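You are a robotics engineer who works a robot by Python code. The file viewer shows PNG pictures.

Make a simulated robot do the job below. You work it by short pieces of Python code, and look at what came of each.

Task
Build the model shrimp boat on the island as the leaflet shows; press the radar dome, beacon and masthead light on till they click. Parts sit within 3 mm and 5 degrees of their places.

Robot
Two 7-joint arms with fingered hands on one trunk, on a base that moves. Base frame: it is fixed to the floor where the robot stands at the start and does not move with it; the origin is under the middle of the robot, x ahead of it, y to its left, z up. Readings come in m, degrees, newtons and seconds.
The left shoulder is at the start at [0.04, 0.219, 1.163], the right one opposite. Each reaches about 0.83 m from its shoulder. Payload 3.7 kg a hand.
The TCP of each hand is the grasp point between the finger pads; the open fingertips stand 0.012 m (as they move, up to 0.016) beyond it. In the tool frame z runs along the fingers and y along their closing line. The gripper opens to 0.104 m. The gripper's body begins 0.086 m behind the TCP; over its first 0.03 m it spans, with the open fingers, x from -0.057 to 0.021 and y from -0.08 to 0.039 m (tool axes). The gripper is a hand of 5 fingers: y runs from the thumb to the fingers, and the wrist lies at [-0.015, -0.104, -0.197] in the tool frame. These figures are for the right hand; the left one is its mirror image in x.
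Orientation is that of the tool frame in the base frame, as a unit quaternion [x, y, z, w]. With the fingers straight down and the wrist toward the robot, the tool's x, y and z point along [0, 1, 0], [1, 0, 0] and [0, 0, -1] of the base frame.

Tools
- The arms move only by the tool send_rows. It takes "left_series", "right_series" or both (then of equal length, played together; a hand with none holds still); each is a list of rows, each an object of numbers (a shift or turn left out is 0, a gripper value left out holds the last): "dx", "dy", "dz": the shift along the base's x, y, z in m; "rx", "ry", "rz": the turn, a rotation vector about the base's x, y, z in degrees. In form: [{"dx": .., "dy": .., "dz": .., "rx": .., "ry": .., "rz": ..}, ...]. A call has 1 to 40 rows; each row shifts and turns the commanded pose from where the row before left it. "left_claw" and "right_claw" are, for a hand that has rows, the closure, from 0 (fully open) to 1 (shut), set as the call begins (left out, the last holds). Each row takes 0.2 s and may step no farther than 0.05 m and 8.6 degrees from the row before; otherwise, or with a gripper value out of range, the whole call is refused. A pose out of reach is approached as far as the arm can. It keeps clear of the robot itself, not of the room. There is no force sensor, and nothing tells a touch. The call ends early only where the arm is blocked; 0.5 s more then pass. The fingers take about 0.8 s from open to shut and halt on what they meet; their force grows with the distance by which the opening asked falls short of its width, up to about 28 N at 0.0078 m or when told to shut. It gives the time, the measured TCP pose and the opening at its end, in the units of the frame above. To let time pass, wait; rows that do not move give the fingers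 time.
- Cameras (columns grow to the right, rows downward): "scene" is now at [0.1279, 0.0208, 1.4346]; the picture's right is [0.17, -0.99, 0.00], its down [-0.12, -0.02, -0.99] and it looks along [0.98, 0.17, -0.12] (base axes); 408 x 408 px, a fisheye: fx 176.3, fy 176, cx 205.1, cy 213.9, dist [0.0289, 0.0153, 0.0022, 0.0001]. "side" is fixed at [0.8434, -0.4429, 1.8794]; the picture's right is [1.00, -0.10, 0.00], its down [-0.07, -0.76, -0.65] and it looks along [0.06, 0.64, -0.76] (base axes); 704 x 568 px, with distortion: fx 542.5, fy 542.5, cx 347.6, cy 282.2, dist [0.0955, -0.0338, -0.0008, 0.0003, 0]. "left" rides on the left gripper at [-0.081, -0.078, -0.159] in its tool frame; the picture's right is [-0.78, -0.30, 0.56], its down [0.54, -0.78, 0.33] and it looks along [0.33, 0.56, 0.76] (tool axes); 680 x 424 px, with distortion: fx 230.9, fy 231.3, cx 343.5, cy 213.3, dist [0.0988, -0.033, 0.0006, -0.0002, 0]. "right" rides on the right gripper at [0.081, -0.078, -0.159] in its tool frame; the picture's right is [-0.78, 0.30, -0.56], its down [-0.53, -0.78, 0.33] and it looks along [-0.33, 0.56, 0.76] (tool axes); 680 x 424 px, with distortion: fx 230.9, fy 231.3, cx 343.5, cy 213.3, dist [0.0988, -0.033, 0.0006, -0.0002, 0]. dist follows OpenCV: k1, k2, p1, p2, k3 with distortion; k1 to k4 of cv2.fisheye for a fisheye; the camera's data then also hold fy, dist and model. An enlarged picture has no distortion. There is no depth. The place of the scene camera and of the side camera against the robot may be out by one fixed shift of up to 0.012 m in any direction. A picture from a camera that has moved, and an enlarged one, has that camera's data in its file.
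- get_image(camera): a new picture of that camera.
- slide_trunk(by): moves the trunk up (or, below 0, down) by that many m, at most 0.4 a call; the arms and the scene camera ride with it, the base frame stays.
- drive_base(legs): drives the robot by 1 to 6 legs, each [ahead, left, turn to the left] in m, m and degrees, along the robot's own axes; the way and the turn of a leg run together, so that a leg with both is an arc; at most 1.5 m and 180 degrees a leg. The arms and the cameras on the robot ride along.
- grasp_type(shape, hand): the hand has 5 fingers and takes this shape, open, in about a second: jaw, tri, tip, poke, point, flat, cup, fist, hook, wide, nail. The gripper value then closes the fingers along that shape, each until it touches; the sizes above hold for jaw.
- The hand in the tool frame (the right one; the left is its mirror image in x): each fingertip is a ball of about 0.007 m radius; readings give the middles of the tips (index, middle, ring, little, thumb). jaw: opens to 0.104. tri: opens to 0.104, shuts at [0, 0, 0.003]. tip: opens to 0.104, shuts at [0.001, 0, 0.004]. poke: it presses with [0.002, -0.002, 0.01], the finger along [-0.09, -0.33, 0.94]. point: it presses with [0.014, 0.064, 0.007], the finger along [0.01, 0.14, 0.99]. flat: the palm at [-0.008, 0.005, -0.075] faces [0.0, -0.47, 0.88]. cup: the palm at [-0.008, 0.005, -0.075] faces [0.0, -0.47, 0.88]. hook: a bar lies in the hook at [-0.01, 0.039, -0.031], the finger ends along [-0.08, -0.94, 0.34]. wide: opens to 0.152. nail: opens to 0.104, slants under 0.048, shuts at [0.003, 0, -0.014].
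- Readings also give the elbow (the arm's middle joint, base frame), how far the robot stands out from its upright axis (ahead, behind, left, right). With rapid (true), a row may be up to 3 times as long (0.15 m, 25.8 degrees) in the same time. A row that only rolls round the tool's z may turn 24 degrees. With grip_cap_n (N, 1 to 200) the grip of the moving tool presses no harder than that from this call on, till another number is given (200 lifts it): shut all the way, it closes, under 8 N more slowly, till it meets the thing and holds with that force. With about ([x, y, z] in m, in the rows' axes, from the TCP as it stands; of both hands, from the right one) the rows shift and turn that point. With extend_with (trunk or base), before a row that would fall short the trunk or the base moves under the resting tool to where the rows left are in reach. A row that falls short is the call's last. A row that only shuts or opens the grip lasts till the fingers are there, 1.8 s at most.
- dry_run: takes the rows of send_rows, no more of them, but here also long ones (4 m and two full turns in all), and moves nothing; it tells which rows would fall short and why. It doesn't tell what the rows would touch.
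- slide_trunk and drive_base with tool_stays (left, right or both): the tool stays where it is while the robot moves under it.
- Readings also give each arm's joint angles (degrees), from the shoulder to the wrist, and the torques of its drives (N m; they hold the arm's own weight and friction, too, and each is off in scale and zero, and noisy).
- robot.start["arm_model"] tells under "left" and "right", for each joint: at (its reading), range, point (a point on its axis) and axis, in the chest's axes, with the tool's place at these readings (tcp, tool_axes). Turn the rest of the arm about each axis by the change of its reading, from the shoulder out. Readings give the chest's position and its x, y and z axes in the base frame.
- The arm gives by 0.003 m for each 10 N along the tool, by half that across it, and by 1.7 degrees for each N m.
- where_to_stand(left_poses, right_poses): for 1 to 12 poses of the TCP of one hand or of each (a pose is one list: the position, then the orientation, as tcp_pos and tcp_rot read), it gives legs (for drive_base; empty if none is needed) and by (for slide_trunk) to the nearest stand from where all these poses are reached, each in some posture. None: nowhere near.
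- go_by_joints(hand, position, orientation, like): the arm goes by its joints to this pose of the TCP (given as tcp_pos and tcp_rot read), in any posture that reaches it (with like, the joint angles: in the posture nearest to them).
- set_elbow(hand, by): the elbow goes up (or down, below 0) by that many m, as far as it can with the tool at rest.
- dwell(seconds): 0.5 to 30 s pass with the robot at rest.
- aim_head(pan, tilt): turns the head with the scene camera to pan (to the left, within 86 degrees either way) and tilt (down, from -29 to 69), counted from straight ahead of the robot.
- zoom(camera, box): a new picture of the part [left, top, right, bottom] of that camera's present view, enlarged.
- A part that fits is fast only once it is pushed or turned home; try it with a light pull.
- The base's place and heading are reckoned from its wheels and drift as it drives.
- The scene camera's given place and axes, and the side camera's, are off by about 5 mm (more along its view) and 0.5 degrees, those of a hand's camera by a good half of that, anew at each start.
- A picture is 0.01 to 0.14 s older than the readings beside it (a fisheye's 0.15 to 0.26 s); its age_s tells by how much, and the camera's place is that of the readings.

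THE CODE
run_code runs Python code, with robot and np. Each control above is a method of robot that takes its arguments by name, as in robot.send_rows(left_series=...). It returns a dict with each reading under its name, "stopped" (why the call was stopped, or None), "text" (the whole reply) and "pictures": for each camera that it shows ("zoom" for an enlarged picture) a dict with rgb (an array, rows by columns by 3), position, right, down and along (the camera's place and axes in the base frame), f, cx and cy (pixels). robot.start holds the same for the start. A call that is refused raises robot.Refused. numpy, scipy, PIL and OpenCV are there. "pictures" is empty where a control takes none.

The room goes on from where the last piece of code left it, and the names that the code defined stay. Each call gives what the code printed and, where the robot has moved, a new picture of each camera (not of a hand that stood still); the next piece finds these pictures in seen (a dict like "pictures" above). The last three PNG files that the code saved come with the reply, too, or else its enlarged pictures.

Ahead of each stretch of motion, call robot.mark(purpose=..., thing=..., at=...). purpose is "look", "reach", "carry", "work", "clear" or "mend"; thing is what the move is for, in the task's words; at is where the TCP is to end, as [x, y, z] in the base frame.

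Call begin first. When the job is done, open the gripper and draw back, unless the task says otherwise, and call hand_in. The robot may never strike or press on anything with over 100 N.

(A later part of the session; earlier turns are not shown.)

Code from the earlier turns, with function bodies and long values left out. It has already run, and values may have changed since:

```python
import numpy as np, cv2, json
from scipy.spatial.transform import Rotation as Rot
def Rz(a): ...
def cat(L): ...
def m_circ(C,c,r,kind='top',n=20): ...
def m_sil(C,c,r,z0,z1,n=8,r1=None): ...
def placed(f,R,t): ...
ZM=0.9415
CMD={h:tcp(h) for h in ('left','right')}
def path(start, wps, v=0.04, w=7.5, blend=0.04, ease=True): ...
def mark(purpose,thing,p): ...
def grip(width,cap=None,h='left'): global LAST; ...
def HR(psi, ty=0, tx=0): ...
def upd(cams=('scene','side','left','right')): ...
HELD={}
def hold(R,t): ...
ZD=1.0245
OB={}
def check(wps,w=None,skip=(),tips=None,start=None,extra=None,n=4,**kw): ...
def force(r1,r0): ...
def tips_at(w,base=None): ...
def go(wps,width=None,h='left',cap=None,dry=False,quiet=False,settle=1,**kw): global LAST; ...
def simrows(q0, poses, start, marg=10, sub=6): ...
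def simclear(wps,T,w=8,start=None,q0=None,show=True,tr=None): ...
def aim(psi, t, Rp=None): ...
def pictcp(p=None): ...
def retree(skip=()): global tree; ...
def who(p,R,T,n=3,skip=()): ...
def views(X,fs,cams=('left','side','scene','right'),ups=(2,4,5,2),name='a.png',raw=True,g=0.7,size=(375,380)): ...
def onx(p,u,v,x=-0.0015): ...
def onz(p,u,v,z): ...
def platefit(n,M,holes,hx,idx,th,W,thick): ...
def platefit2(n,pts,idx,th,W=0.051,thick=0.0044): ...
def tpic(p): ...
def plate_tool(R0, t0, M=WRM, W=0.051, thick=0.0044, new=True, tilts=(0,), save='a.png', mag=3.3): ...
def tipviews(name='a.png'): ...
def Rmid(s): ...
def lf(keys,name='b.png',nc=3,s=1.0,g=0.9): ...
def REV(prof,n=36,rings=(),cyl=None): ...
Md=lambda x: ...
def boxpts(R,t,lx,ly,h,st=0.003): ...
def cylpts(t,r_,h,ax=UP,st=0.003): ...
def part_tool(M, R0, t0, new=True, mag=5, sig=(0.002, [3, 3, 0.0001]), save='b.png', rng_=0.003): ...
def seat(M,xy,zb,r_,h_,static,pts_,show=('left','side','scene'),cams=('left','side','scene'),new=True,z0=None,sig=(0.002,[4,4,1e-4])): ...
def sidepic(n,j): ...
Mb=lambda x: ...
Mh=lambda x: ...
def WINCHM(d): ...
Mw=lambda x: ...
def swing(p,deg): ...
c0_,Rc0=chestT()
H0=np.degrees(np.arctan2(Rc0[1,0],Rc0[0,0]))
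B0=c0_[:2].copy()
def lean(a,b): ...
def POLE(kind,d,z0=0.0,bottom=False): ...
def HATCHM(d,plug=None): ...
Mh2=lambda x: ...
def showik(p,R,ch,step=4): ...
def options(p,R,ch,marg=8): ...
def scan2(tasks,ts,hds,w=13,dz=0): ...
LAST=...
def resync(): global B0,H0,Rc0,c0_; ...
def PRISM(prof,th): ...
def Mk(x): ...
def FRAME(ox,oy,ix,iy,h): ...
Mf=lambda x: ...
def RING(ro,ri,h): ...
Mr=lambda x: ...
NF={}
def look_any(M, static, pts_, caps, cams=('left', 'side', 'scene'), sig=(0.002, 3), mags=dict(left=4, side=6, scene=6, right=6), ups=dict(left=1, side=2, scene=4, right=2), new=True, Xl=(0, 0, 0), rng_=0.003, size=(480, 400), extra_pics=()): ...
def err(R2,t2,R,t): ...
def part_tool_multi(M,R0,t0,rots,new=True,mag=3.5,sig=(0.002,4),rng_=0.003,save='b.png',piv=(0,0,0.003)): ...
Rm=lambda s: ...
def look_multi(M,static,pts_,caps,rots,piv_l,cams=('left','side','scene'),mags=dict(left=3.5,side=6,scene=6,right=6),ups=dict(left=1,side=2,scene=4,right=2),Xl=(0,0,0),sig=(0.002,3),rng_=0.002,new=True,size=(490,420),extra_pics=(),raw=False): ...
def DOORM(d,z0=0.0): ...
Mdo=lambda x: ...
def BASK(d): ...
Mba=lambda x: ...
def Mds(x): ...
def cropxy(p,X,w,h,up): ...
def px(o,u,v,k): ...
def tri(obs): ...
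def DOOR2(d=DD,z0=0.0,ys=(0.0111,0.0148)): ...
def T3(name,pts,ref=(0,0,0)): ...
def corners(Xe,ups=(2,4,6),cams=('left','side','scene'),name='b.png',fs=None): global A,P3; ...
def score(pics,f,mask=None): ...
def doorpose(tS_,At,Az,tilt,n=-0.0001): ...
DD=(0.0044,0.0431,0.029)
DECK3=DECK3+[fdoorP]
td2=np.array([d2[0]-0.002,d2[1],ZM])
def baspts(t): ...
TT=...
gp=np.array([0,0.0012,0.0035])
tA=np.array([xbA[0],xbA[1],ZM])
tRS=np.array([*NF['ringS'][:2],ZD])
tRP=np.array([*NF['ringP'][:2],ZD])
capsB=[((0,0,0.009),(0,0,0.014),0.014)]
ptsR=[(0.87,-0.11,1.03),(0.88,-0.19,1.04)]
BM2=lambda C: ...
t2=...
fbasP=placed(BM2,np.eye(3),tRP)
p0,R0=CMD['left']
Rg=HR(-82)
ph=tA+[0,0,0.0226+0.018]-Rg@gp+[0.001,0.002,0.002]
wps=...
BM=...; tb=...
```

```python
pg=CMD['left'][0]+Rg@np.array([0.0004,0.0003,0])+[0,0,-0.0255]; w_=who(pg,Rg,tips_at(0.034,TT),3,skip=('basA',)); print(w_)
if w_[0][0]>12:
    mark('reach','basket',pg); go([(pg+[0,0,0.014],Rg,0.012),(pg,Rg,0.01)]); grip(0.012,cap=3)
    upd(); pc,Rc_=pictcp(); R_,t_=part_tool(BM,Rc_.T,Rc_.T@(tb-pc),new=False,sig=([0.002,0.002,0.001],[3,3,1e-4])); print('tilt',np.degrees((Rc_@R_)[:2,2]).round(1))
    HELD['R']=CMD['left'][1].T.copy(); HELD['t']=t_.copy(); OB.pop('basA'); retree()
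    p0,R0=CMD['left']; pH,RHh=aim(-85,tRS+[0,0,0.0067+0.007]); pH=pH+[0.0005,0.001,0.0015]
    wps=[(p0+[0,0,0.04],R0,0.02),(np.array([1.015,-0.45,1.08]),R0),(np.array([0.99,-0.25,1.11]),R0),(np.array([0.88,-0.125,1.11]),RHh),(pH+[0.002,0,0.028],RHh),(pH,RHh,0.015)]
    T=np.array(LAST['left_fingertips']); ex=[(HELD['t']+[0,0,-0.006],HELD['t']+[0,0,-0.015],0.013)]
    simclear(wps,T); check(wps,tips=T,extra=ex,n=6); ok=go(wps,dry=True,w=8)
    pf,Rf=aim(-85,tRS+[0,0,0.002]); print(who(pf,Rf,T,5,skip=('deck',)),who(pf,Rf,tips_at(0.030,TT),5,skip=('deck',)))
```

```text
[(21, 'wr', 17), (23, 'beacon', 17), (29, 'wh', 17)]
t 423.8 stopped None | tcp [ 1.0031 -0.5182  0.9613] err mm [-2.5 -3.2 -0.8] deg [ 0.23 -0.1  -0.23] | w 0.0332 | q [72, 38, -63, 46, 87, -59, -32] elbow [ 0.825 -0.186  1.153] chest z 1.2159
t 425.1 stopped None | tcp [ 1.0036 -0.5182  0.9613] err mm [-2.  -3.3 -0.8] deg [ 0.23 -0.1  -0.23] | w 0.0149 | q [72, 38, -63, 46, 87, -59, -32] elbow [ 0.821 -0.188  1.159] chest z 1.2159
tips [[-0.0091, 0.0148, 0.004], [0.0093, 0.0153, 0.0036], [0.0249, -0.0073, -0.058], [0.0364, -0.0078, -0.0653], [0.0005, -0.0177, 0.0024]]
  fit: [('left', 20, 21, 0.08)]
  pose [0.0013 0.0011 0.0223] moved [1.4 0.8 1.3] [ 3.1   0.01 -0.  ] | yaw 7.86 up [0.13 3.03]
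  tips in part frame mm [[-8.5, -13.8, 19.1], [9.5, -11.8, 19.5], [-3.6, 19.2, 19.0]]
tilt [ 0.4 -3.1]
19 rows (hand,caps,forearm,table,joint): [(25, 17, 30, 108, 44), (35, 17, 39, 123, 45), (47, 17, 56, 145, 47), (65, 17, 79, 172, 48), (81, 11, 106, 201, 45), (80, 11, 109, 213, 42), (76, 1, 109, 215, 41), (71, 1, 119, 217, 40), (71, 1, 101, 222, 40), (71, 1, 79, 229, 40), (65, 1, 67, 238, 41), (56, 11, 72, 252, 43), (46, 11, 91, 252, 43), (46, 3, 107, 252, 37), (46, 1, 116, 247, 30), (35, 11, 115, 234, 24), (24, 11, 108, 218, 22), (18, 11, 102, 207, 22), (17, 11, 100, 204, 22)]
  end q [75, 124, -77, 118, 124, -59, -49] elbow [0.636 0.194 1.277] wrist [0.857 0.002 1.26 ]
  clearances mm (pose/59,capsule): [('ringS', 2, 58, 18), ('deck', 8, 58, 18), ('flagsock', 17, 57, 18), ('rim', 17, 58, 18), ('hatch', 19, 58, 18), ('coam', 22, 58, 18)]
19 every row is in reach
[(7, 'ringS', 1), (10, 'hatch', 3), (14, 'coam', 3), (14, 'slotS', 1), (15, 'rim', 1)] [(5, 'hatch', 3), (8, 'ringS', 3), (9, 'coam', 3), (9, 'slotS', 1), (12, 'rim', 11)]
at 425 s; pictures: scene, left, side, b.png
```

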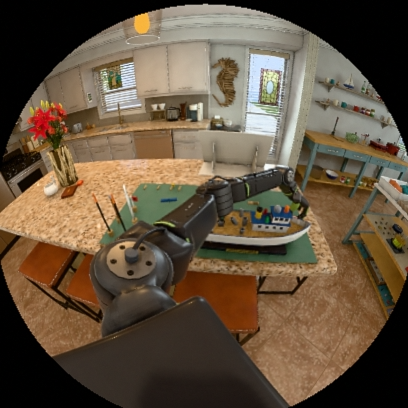

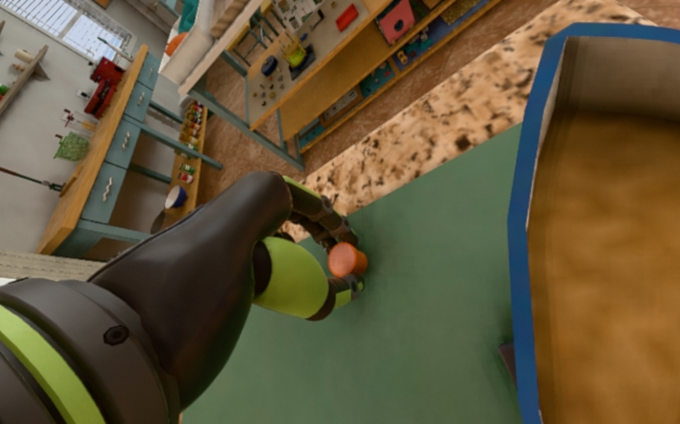

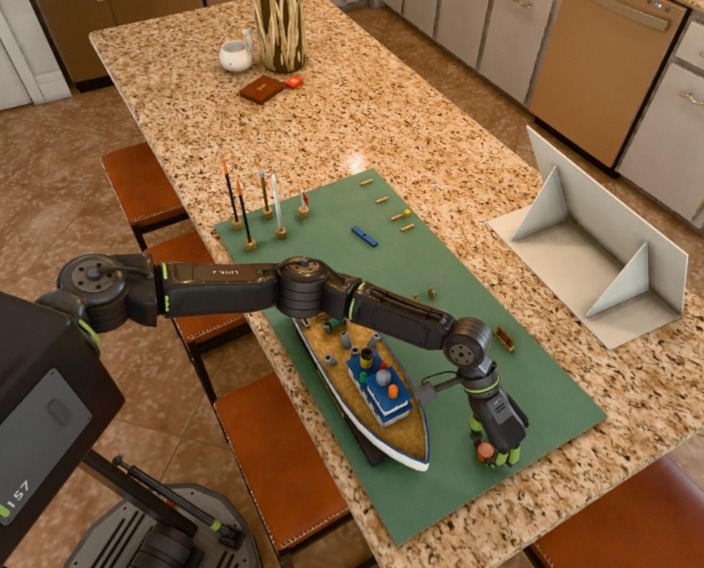

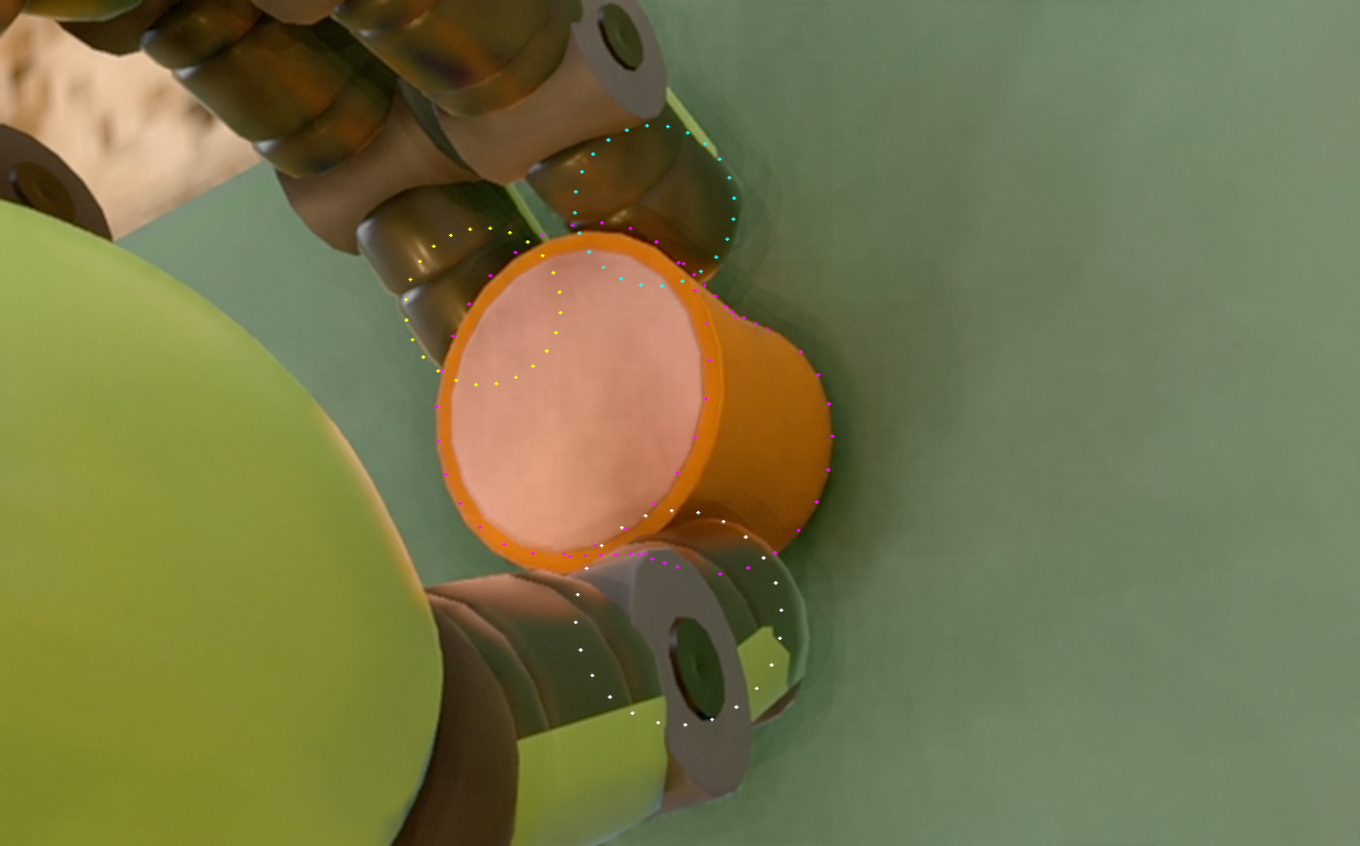

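```python
HELD['t']=np.array([0.0006,0.0006,0.0212]); pH,RHh=aim(-85,tRS+[0,0,0.0067+0.006]); pH=pH+[0.001,0.001,0.0015]
wps=[(p0+[0,0,0.04],R0,0.02),(np.array([1.015,-0.45,1.08]),R0),(np.array([0.99,-0.25,1.11]),R0),(np.array([0.88,-0.125,1.11]),RHh),(pH+[0.002,0,0.028],RHh),(pH,RHh,0.015)]
mark('carry','basket',pf); go(wps,w=8,settle=3)
DECK4=[g for g in DECK3]+[fbasP]; ptsR=[(0.88,-0.10,1.03),(0.87,-0.18,1.04)]
R2,t2=look_multi(BM,DECK4,ptsR,capsB,[(0,0,0),(3,0,0),(-3,0,0),(0,3,0),(0,-3,0)],(0,0,0.016),Xl=(0,0,0.004),sig=(0.002,[3,3,1e-4]),rng_=0.003,mags=dict(left=4.5,side=6,scene=6),ups=dict(left=1,side=3,scene=5),raw=True); print((1000*(t2-tRS)).round(1))
```

```text
t 430.3 stopped None | tcp [ 0.8504 -0.1047  1.0578] err mm [-2.2 -1.9 -2.1] deg [-0.14 -0.3  -0.01] | w 0.0163 | q [77, 125, -78, 118, 124, -61, -49] elbow [0.632 0.185 1.264] chest z 1.215
  reg ('left', 136) inl 492/527 things seemed off by [-0.8 -0.6 -0.8] rot [-0.13  0.03  0.12]
  reg ('scene', 136) inl 1655/1942 things seemed off by [-1.1 -0.2  0.4] rot [0.07 0.07 0.12]
  scores [47.0, 43.95, 40.64, 41.94, 48.5]
  fit: [('left', 27, 30, 0.08), ('side', 16, 17, 0.12), ('scene', 23, 32, 0.42)]
  pose [ 0.8526 -0.1039  1.0389] moved [ 0. -0. -0.] [-0.02 -0.    0.  ] | yaw -3.00 up [-1.55 -0.03]
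[ 0.3  0.5 14.4]
at 430 s; pictures: scene, left, side, a.png
```

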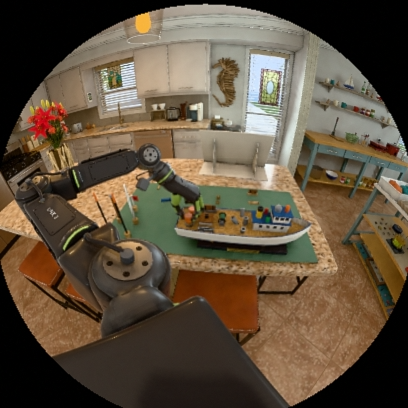

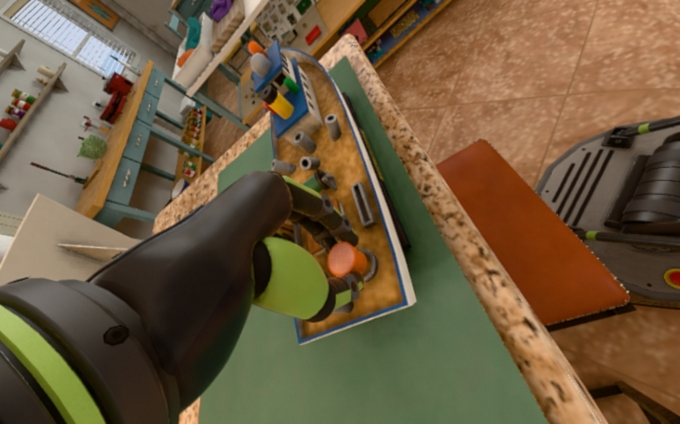

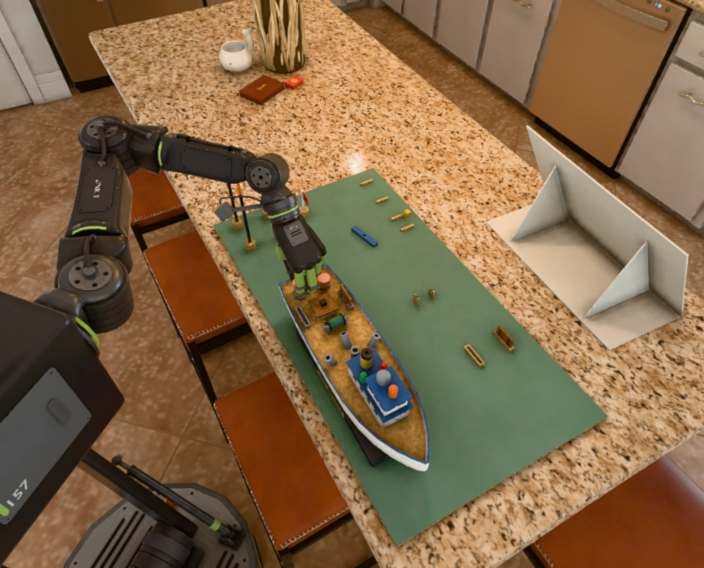

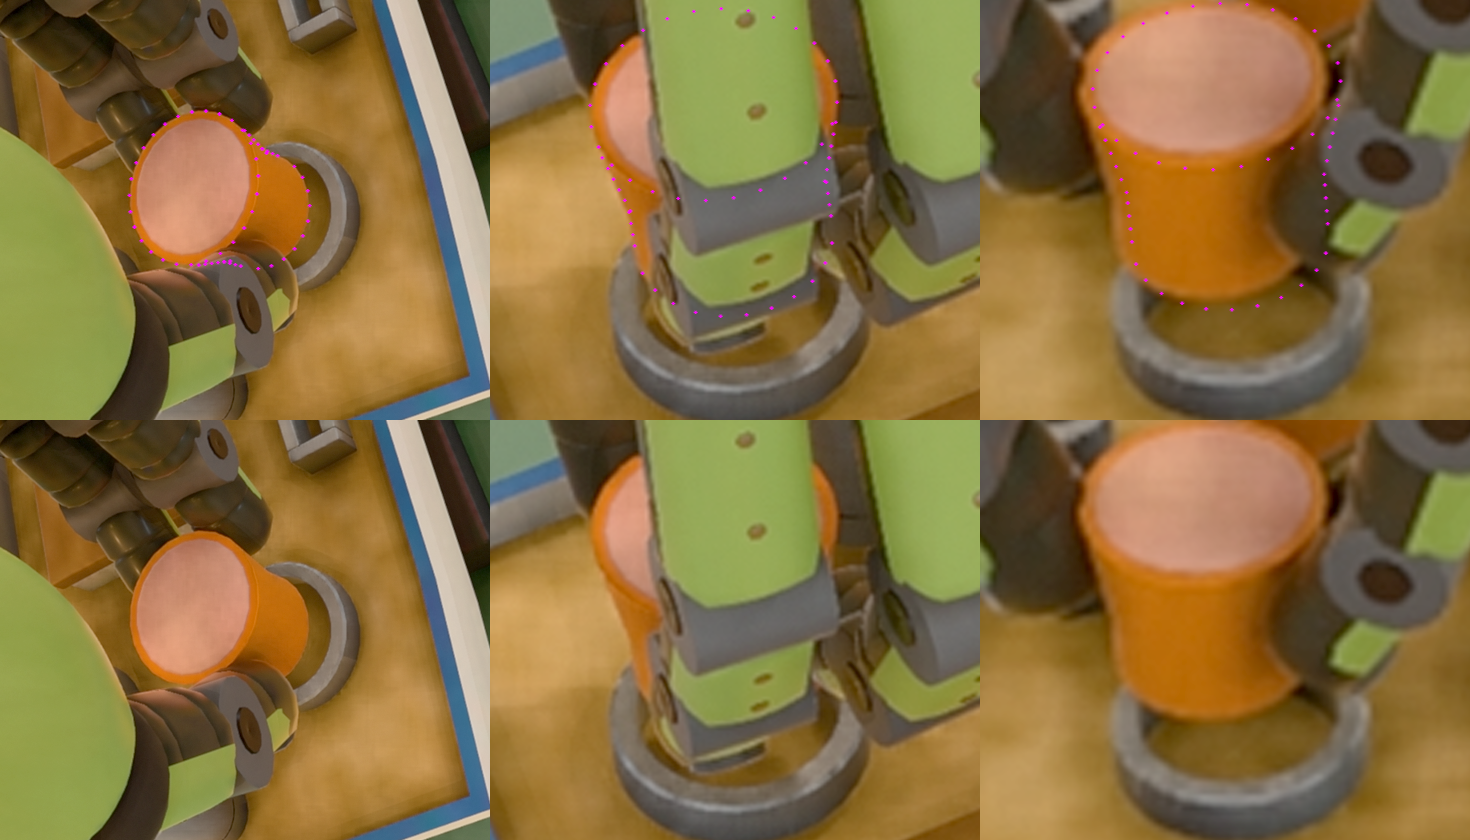

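```python
hold(R2,t2); p1,R1=aim(-85,tRS+[0,0,0.0067+0.0025]); go([(p1,R1,0.003)],w=2,settle=4)
R2,t2=look_multi(BM,DECK4,ptsR,capsB,[(0,0,0),(1.5,0,0),(0,1.5,0),(-1.5,0,0),(0,-1.5,0)],(0,0,0.016),Xl=(0,0,0.004),sig=(0.001,[2,2,1e-4]),rng_=0.0015,mags=dict(left=5,side=6,scene=6),ups=dict(left=1,side=3,scene=5),raw=True); print((1000*(t2-tRS)).round(1))
```

```text
t 431.9 stopped None | tcp [ 0.851  -0.1057  1.0526] err mm [-2.  -2.3 -2.1] deg [-0.33 -0.45 -0.01] | w 0.0163 | q [77, 124, -79, 117, 125, -61, -49] elbow [0.638 0.182 1.26 ] chest z 1.215
  reg ('left', 137) inl 411/461 things seemed off by [-0.7 -1.   1.4] rot [-0.16  0.    0.  ]
  reg ('scene', 137) inl 1669/1942 things seemed off by [-1.3 -0.4  0.5] rot [0.07 0.06 0.09]
  scores [48.73, 49.17, 48.38, 49.75, 49.1]
  fit: [('left', 28, 29, 0.11), ('side', 17, 18, 0.17), ('scene', 24, 34, 0.32)]
  pose [ 0.8522 -0.1055  1.034 ] moved [0. 0. 0.] [-0.02 -0.04  0.  ] | yaw -3.00 up [0.12 1.11]
[-0.1 -1.1  9.5]
at 432 s; pictures: scene, left, side, a.png
```

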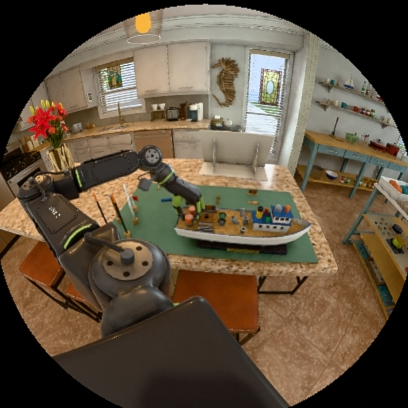

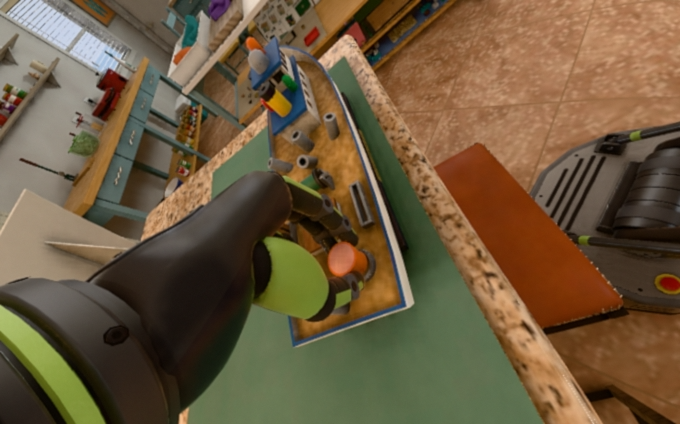

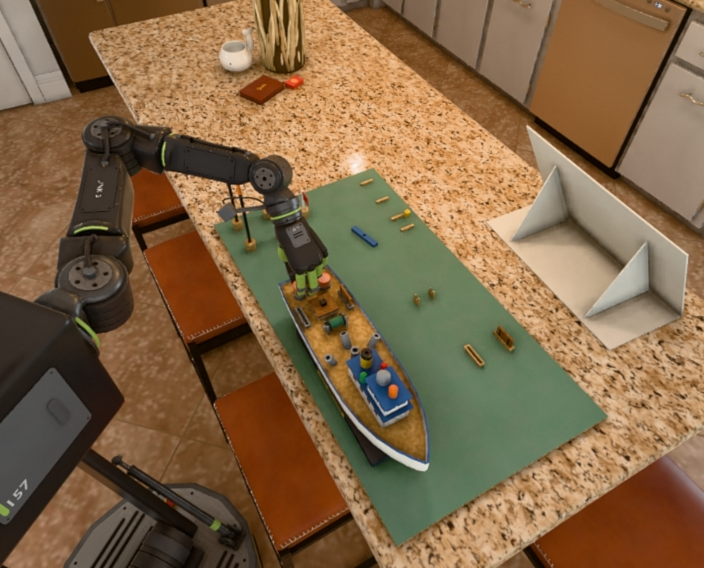

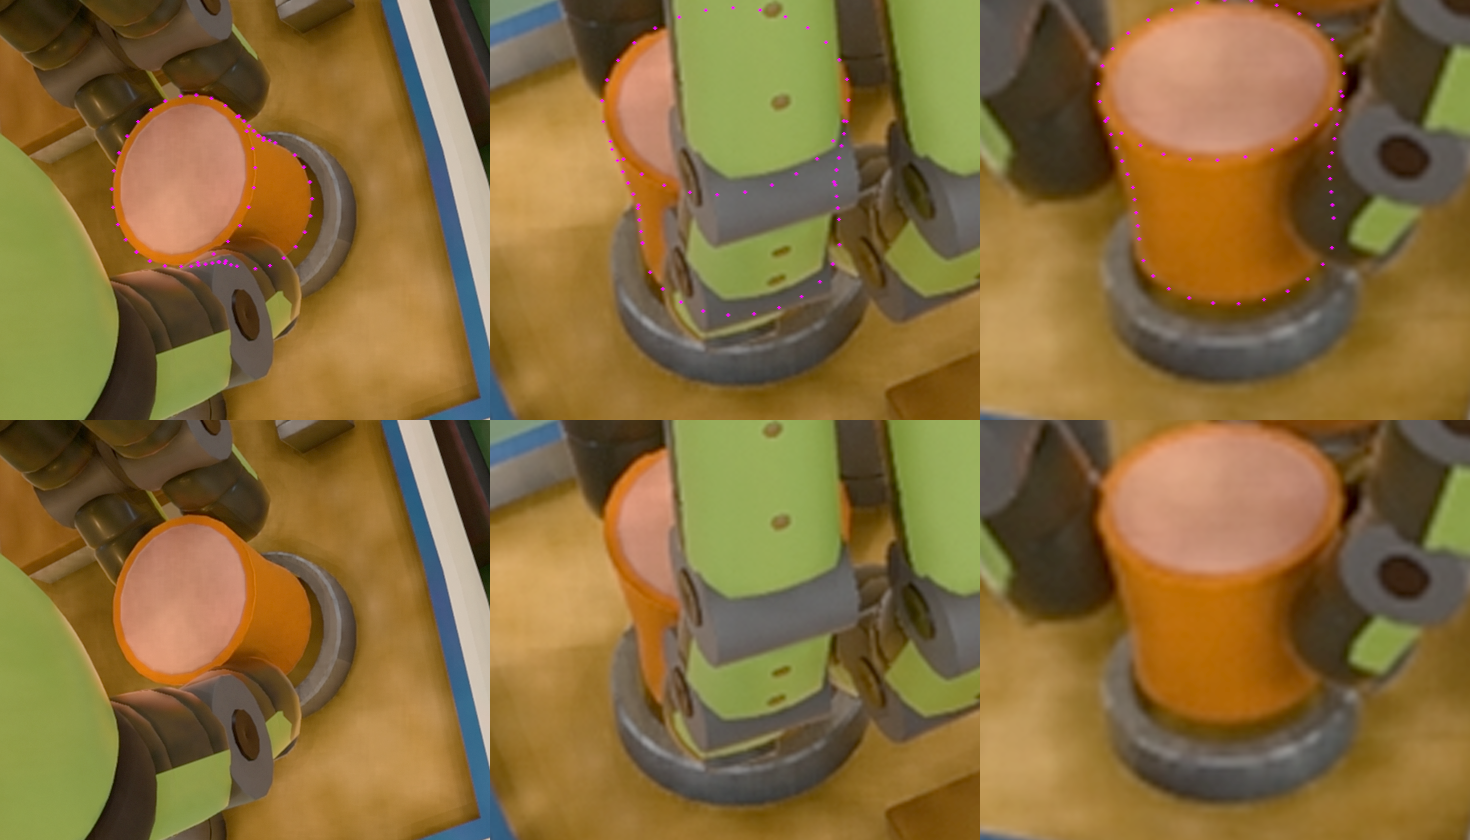

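```python
hold(R2,t2); r_h=LAST; Rh=CMD['left'][1]
pa=CMD['left'][0]+[0.0001,0.0008,-0.0012]; pb=CMD['left'][0]+[0.0001,0.0009,-0.0068]
go([(pa,Rh,0.0012),(pb,Rh,0.0025)],settle=3); force(LAST,r_h)
BM2=lambda C: cat([m_sil(C,(0,0),0.0108,0.010,0.0222,8,0.0133),m_circ(C,(0,0,0.0233),0.0133,'top',28)])
R2,t2=look_multi(BM2,DECK4,ptsR,capsB,[(0,0,0),(4,0,0),(0,4,0),(-4,0,0),(0,-4,0)],(0,0,0.016),Xl=(0,0,0.008),sig=(0.001,[3,3,1e-4]),rng_=0.003,mags=dict(left=5,side=6,scene=6),ups=dict(left=1,side=3,scene=5),raw=True); print((1000*(t2-tRS)).round(1))
```

```text
t 433.8 stopped None | tcp [ 0.8501 -0.1036  1.0458] err mm [-2.9 -1.1 -2.1] deg [-0.33 -0.45 -0.01] | w 0.0177 | q [77, 124, -81, 116, 124, -60, -50] elbow [0.639 0.184 1.262] chest z 1.215
  dtorque [-0.1   1.07 -0.38 -0.27 -0.12 -0.01 -0.02] force on hand ~ [ 0.5 -2.4 -0.5]
  reg ('left', 138) inl 384/404 things seemed off by [-0.9 -0.6 -0.2] rot [-0.11  0.04  0.05]
  reg ('scene', 138) inl 1639/1907 things seemed off by [-1.3 -0.2  0.5] rot [0.06 0.06 0.12]
  scores [38.0, 33.41, 38.75, 35.81, 39.07]
  fit: [('left', 20, 20, 0.06), ('side', 12, 16, 0.23), ('scene', 16, 21, 0.14)]
  pose [ 0.8519 -0.1043  1.0277] moved [-0.  0. -0.] [ 0.11  0.03 -0.  ] | yaw -3.01 up [1.68 0.36]
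[-0.4  0.1  3.2]
at 434 s; pictures: scene, left, side, a.png
```

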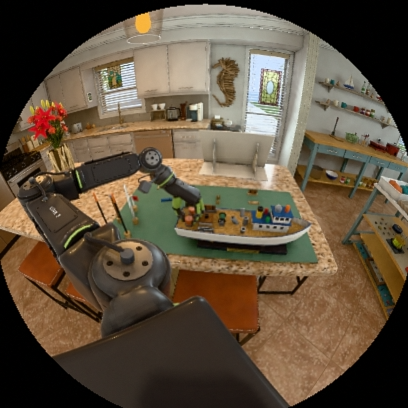

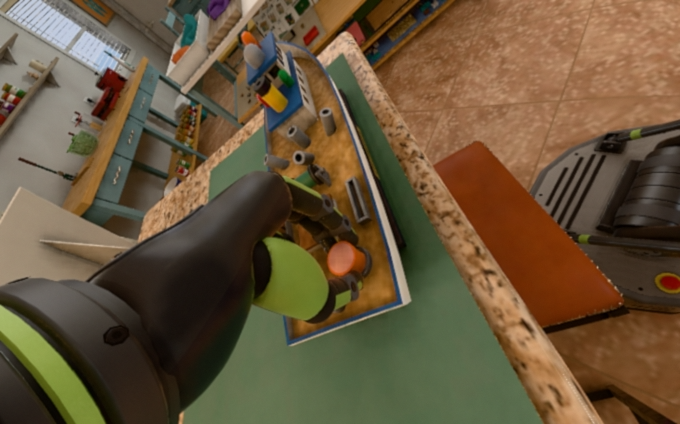

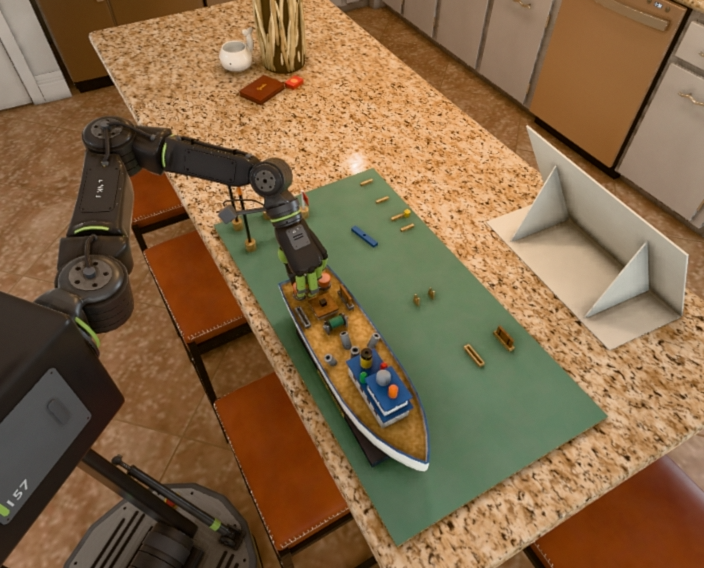

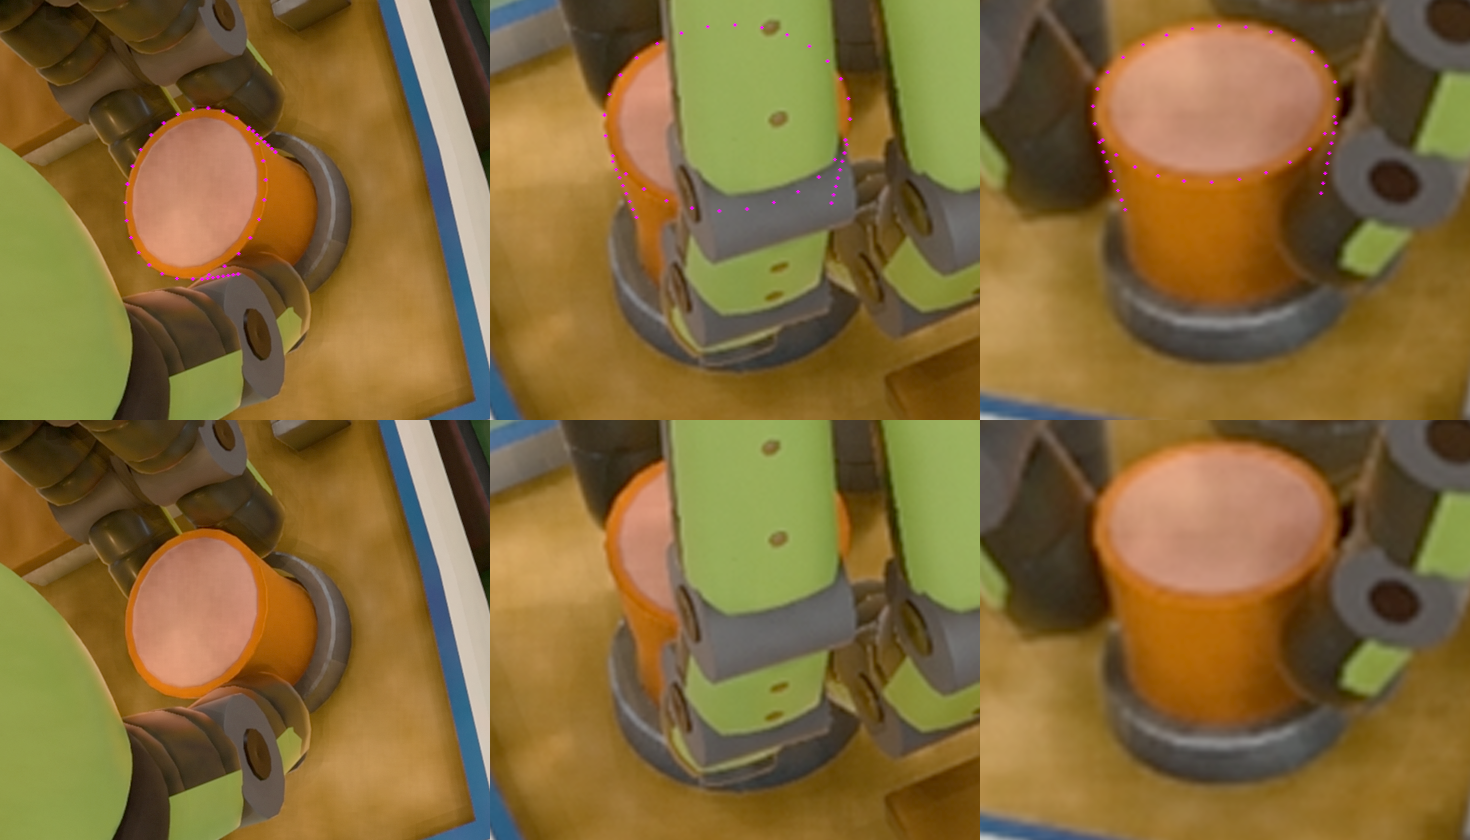

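```python
mark('clear','basket',CMD['left'][0]+[0,0,0.025]); grip(0.0305)
hold(np.eye(3),tRS)
R2,t2=look_multi(BM2,DECK4,ptsR,capsB,[(0,0,0),(2,0,0),(0,2,0)],(0,0,0.016),Xl=(0,0,0.008),sig=(0.001,[3,3,1e-4]),rng_=0.002,mags=dict(left=5,side=6,scene=6),ups=dict(left=1,side=3,scene=5)); print((1000*(t2-tRS)).round(1))
OB['basS']=baspts(tRS); retree(); fbasS=placed(BM2,np.eye(3),tRS); DECK5=DECK4+[fbasS]
tSS=np.array([*NF['slotS'][:2],ZD]); print(B0,H0,c0_)
tasks={'door2':((td2[0],td2[1],ZM+0.026),[0,(0,0,6)]),'door2 ty':((td2[0],td2[1],ZM+0.026),[(0,-10,0),(0,10,0)]),'slotS':((tSS[0],tSS[1],ZD+0.028),[0]),'slotS ty':((tSS[0],tSS[1],ZD+0.028),[(0,-10,0),(0,10,0)])}
scan2(tasks,(-0.28,-0.25,B0[1],-0.18,-0.15),(-55,-50,-42,-35,-28,-20),w=24)
```

```text
t 435.1 stopped None | tcp [ 0.8502 -0.1033  1.0458] err mm [-2.8 -0.9 -2.1] deg [-0.33 -0.45 -0.01] | w 0.0315 | q [77, 124, -81, 116, 124, -60, -50] elbow [0.639 0.184 1.262] chest z 1.215
tips [[-0.0093, 0.0219, 0.0043], [0.0087, 0.0229, 0.0031], [0.0244, -0.0076, -0.0576], [0.0379, -0.0073, -0.0625], [-0.0004, -0.0235, 0.0026]]
  reg ('left', 139) inl 381/404 things seemed off by [-1.  -0.7 -0.2] rot [-0.12  0.04  0.04]
  reg ('scene', 139) inl 1704/1982 things seemed off by [-0.9 -0.3  0.1] rot [0.03 0.03 0.1 ]
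  scores [60.14, 60.09, 59.34]
  fit: [('left', 28, 29, 0.08), ('side', 14, 18, 0.18), ('scene', 36, 42, 0.22)]
  pose [ 0.8516 -0.1043  1.0247] moved [-0.1 -0.2  0. ] [-0.47  0.27  0.  ] | yaw -0.02 up [1.73 1.11]
[-0.7  0.1  0.2]
[ 0.3374 -0.2152] -50.30636731733472 [ 0.3374 -0.2152  1.2235]
t hd       door2                    door2 ty                 slotS                    slotS ty                
-0.28 -55  72@0 69@0/0/6            72@0/-10/0 75@0/10/0     .                        .                       
-0.28 -50  78@0 75@0/0/6            75@0/-10/0 81@0/10/0     .                        .                       
-0.28 -42  81@0/0/6                 84@0/-10/0               .                        .                       
-0.28 -35  .                        .                        .                        .                       
-0.28 -28  .                        .                        .                        30@0/10/0               
-0.28 -20  .                        .                        45@0                     39@0/-10/0 42@0/10/0    
-0.25 -55  75@0 72@0/0/6            72@0/-10/0 78@0/10/0     .                        .                       
-0.25 -50  81@0 78@0/0/6            78@0/-10/0               .                        .                       
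-0.25 -42  84@0/0/6                 .                        .                        .                       
-0.25 -35  .                        .                        .                        .                       
-0.25 -28  .                        .                        36@0                     30@0/10/0               
-0.25 -20  .                        .                        51@0                     45@0/-10/0 42@0/10/0    
-0.22 -55  81@0 75@0/0/6            78@0/-10/0               .                        .                       
-0.22 -50  81@0/0/6                 81@0/-10/0               .                        .                       
-0.22 -42  .                        .                        .                        .                       
-0.22 -35  .                        .                        .                        24@0/10/0               
-0.22 -28  .                        .                        42@0                     39@0/-10/0 33@0/10/0    
-0.22 -20  .                        .                        57@0                     51@0/-10/0 48@0/10/0    
-0.18 -55  81@0/0/6                 81@0/-10/0               .                        .                       
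-0.18 -50  .                        .                        .                        .                       
-0.18 -42  .                        .                        .                        .                       
-0.18 -35  .                        .                        33@0                     27@0/10/0               
-0.18 -28  .                        .                        45@0                     48@0/-10/0 36@0/10/0    
-0.18 -20  .                        .                        60@0                     60@0/-10/0 48@0/10/0    
-0.15 -55  84@0/0/6                 .                        .                        .                       
-0.15 -50  .                        .                        .                        .                       
-0.15 -42  .                        .                        .                        18@0/10/0               
-0.15 -35  .                        .                        36@0                     45@0/-10/0 30@0/10/0    
-0.15 -28  .                        .                        48@0                     54@0/-10/0 42@0/10/0    
-0.15 -20  .                        .                        60@0                     63@0/-10/0 54@0/10/0
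at 435 s; pictures: scene, left, side, a.png
```

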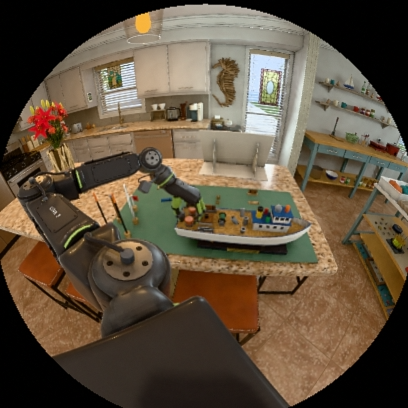

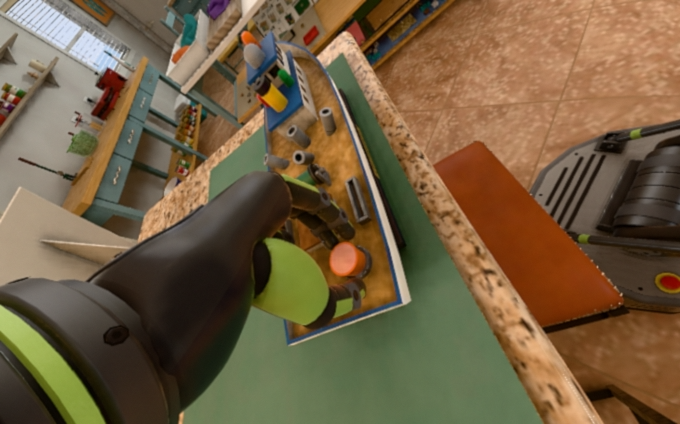

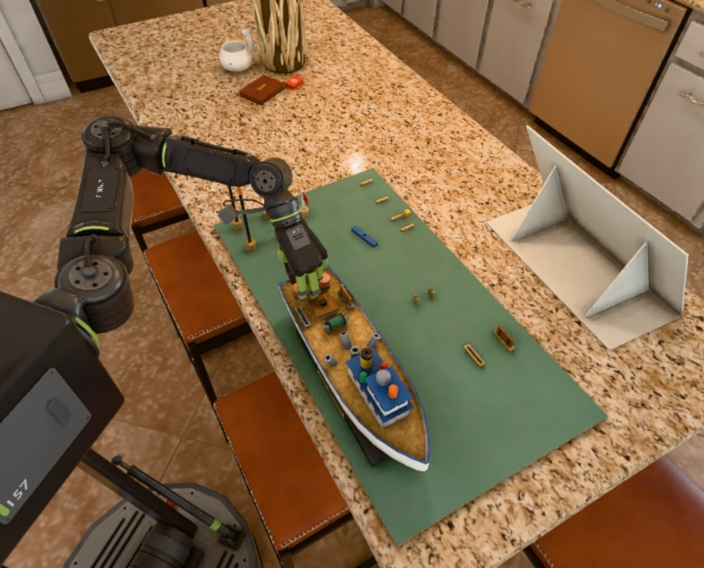

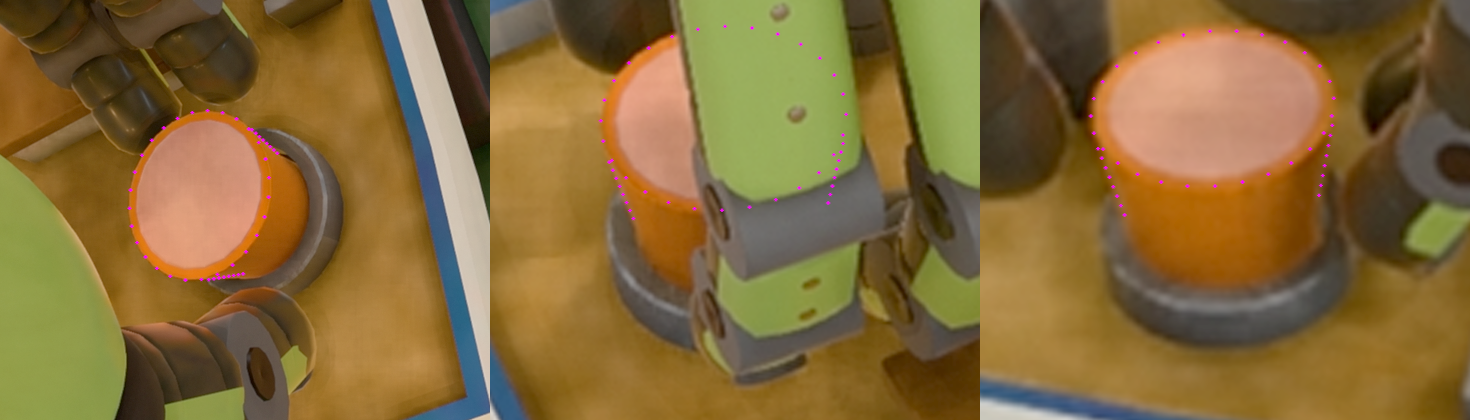

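```python
p0,R0=CMD['left']; gd=np.array([0,0,0.0037])
for ty,tx in ((0,0),(-5,0),(0,3),(-5,3),(-8,0),(-8,3),(0,6)):
    Rg=HR(0.7,ty,tx); pg=td2+[0,0,0.0215]-Rg@gd+[0.001,0.002,0.0015]; ph=pg+[0,0,0.022]
    wps=[(p0+[0,0,0.028],R0,0.015),(np.array([0.93,-0.14,1.11]),HR(-65)),(np.array([1.12,-0.29,1.07]),HR(-10,ty,tx)),(ph+[0,0,0.03],Rg),(ph,Rg,0.02)]
    print(ty,tx,end=' '); o=simclear(wps+[(pg,Rg,0.012)],tips_at(0.012,TT),show=False); S=simrows(LAST['left_joint angles'],path(CMD['left'],wps+[(pg,Rg,0.012)],w=8),CMD['left'],sub=3); print(o[-1],min(x[2] for x in o),S[-1][0].round(),end=' '); go(wps+[(pg,Rg,0.012)],dry=True,w=8)
```

```text
0 0 (2, 11, 68, 110, 24) 63 [ 75.  39. -55.  27.  39. -60.  41.] 20 every row is in reach
-5 0 (2, 11, 64, 108, 30) 64 [ 73.  43. -55.  33.  43. -59.  44.] 20 every row is in reach
0 3 (2, 11, 60, 107, 32) 60 [ 72.  42. -56.  35.  36. -61.  47.] 20 every row is in reach
-5 3 (2, 11, 57, 105, 37) 57 [ 70.  46. -56.  39.  41. -58.  49.] 20 every row is in reach
-8 0 (2, 11, 61, 106, 33) 61 [ 71.  45. -55.  35.  46. -57.  45.] 20 every row is in reach
-8 3 (2, 11, 54, 104, 39) 54 [ 69.  48. -56.  42.  44. -56.  50.] 20 every row is in reach
0 6 (2, 11, 53, 104, 38) 53 [ 70.  44. -56.  41.  34. -61.  51.] 20 every row is in reach
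at 435 s; pictures: scene, side
```

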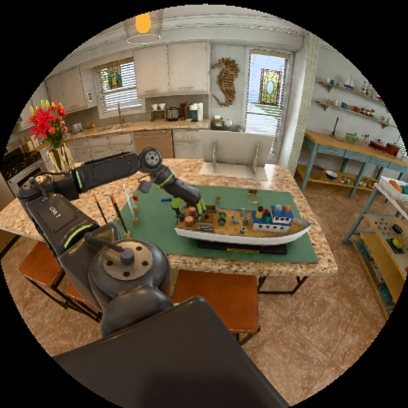

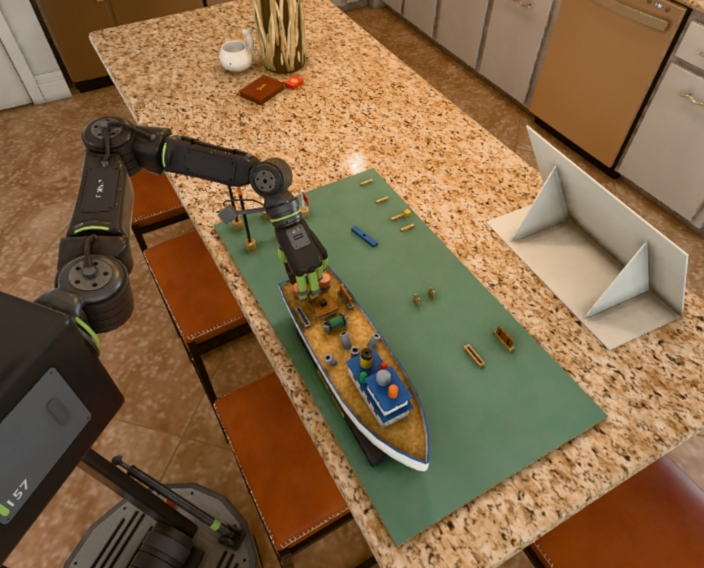

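```python
Rg=HR(0.9,-2,0); pg=td2+[0,0,0.0215]-Rg@gd+[0.001,0.002,0.0015]; ph=pg+[0,0,0.022]
wps=[(p0+[0,0,0.028],R0,0.015),(np.array([0.93,-0.14,1.11]),HR(-65)),(np.array([1.12,-0.29,1.07]),HR(-10,-2)),(ph+[0,0,0.03],Rg),(ph,Rg,0.02)]
check(wps,tips=np.array(LAST['left_fingertips']))
go(wps[:1],settle=0,ease=False,w=8); mark('reach','trawl door',ph); go(wps[1:],width=0.014,w=8,settle=2)
upd(); pc,Rc_=pictcp(); print('hand-cmd',(1000*(pc-CMD['left'][0])).round(1))
DS=lambda C: cat([DOOR2(DD,0.008)(C),FRAME(0.0116,0.051,0.0056,0.045,0.0076)(C)])
R_,t_=part_tool(DS,Rc_.T@Rz(0.7),Rc_.T@(td2-pc),new=False,sig=([0.003,0.003,0.0005],[0.5,0.5,2]),rng_=0.003); tb=pc+Rc_@t_; Rb=Rc_@R_; print('door',tb,(1000*(tb-td2)).round(1),np.degrees(Rot.from_matrix(Rb).as_rotvec()).round(1))
ps=views(td2+[0,0,0.015],[placed(DS,Rb,tb)],cams=('left','side','scene'),ups=(1,3,5),size=(490,420),raw=False)
```

```text
clearances mm (pose/56,capsule): [('basS', 1, 0, 1), ('hatch', 7, 0, 3), ('ringS', 11, 0, 1), ('coam', 11, 0, 3)]
t 436.0 stopped None | tcp [ 0.8505 -0.1044  1.0747] err mm [-2.5 -1.9 -1.1] deg [-0.33 -0.45 -0.01] | w 0.0315 | q [77, 124, -75, 116, 126, -64, -48] elbow [0.637 0.184 1.263] chest z 1.215
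t 440.3 stopped None | tcp [ 1.1861 -0.347   0.9881] err mm [-1.6 -2.7 -2.1] deg [ 0.36 -0.05  0.16] | w 0.0156 | q [78, 39, -57, 24, 42, -61, 40] elbow [ 0.828 -0.187  1.181] chest z 1.2146
hand-cmd [-0.7 -2.4 -1.4]
  fit: [('left', 92, 112, 0.11)]
  pose [ 0.0012 -0.0013  0.0477] moved [-0.4 -0.9  0.4] [ 0.37 -0.58 -0.57] | yaw 89.82 up [-1.04  0.6 ]
  tips in part frame mm [[13.9, -8.5, 44.8], [14.1, 8.6, 43.8], [-14.3, -0.9, 44.7]]
door [ 1.1858 -0.3468  0.9411] [-0.9 -0.5 -0.4] [-0.6  0.4  1.3]
at 440 s; pictures: scene, left, side, b.png, a.png
```

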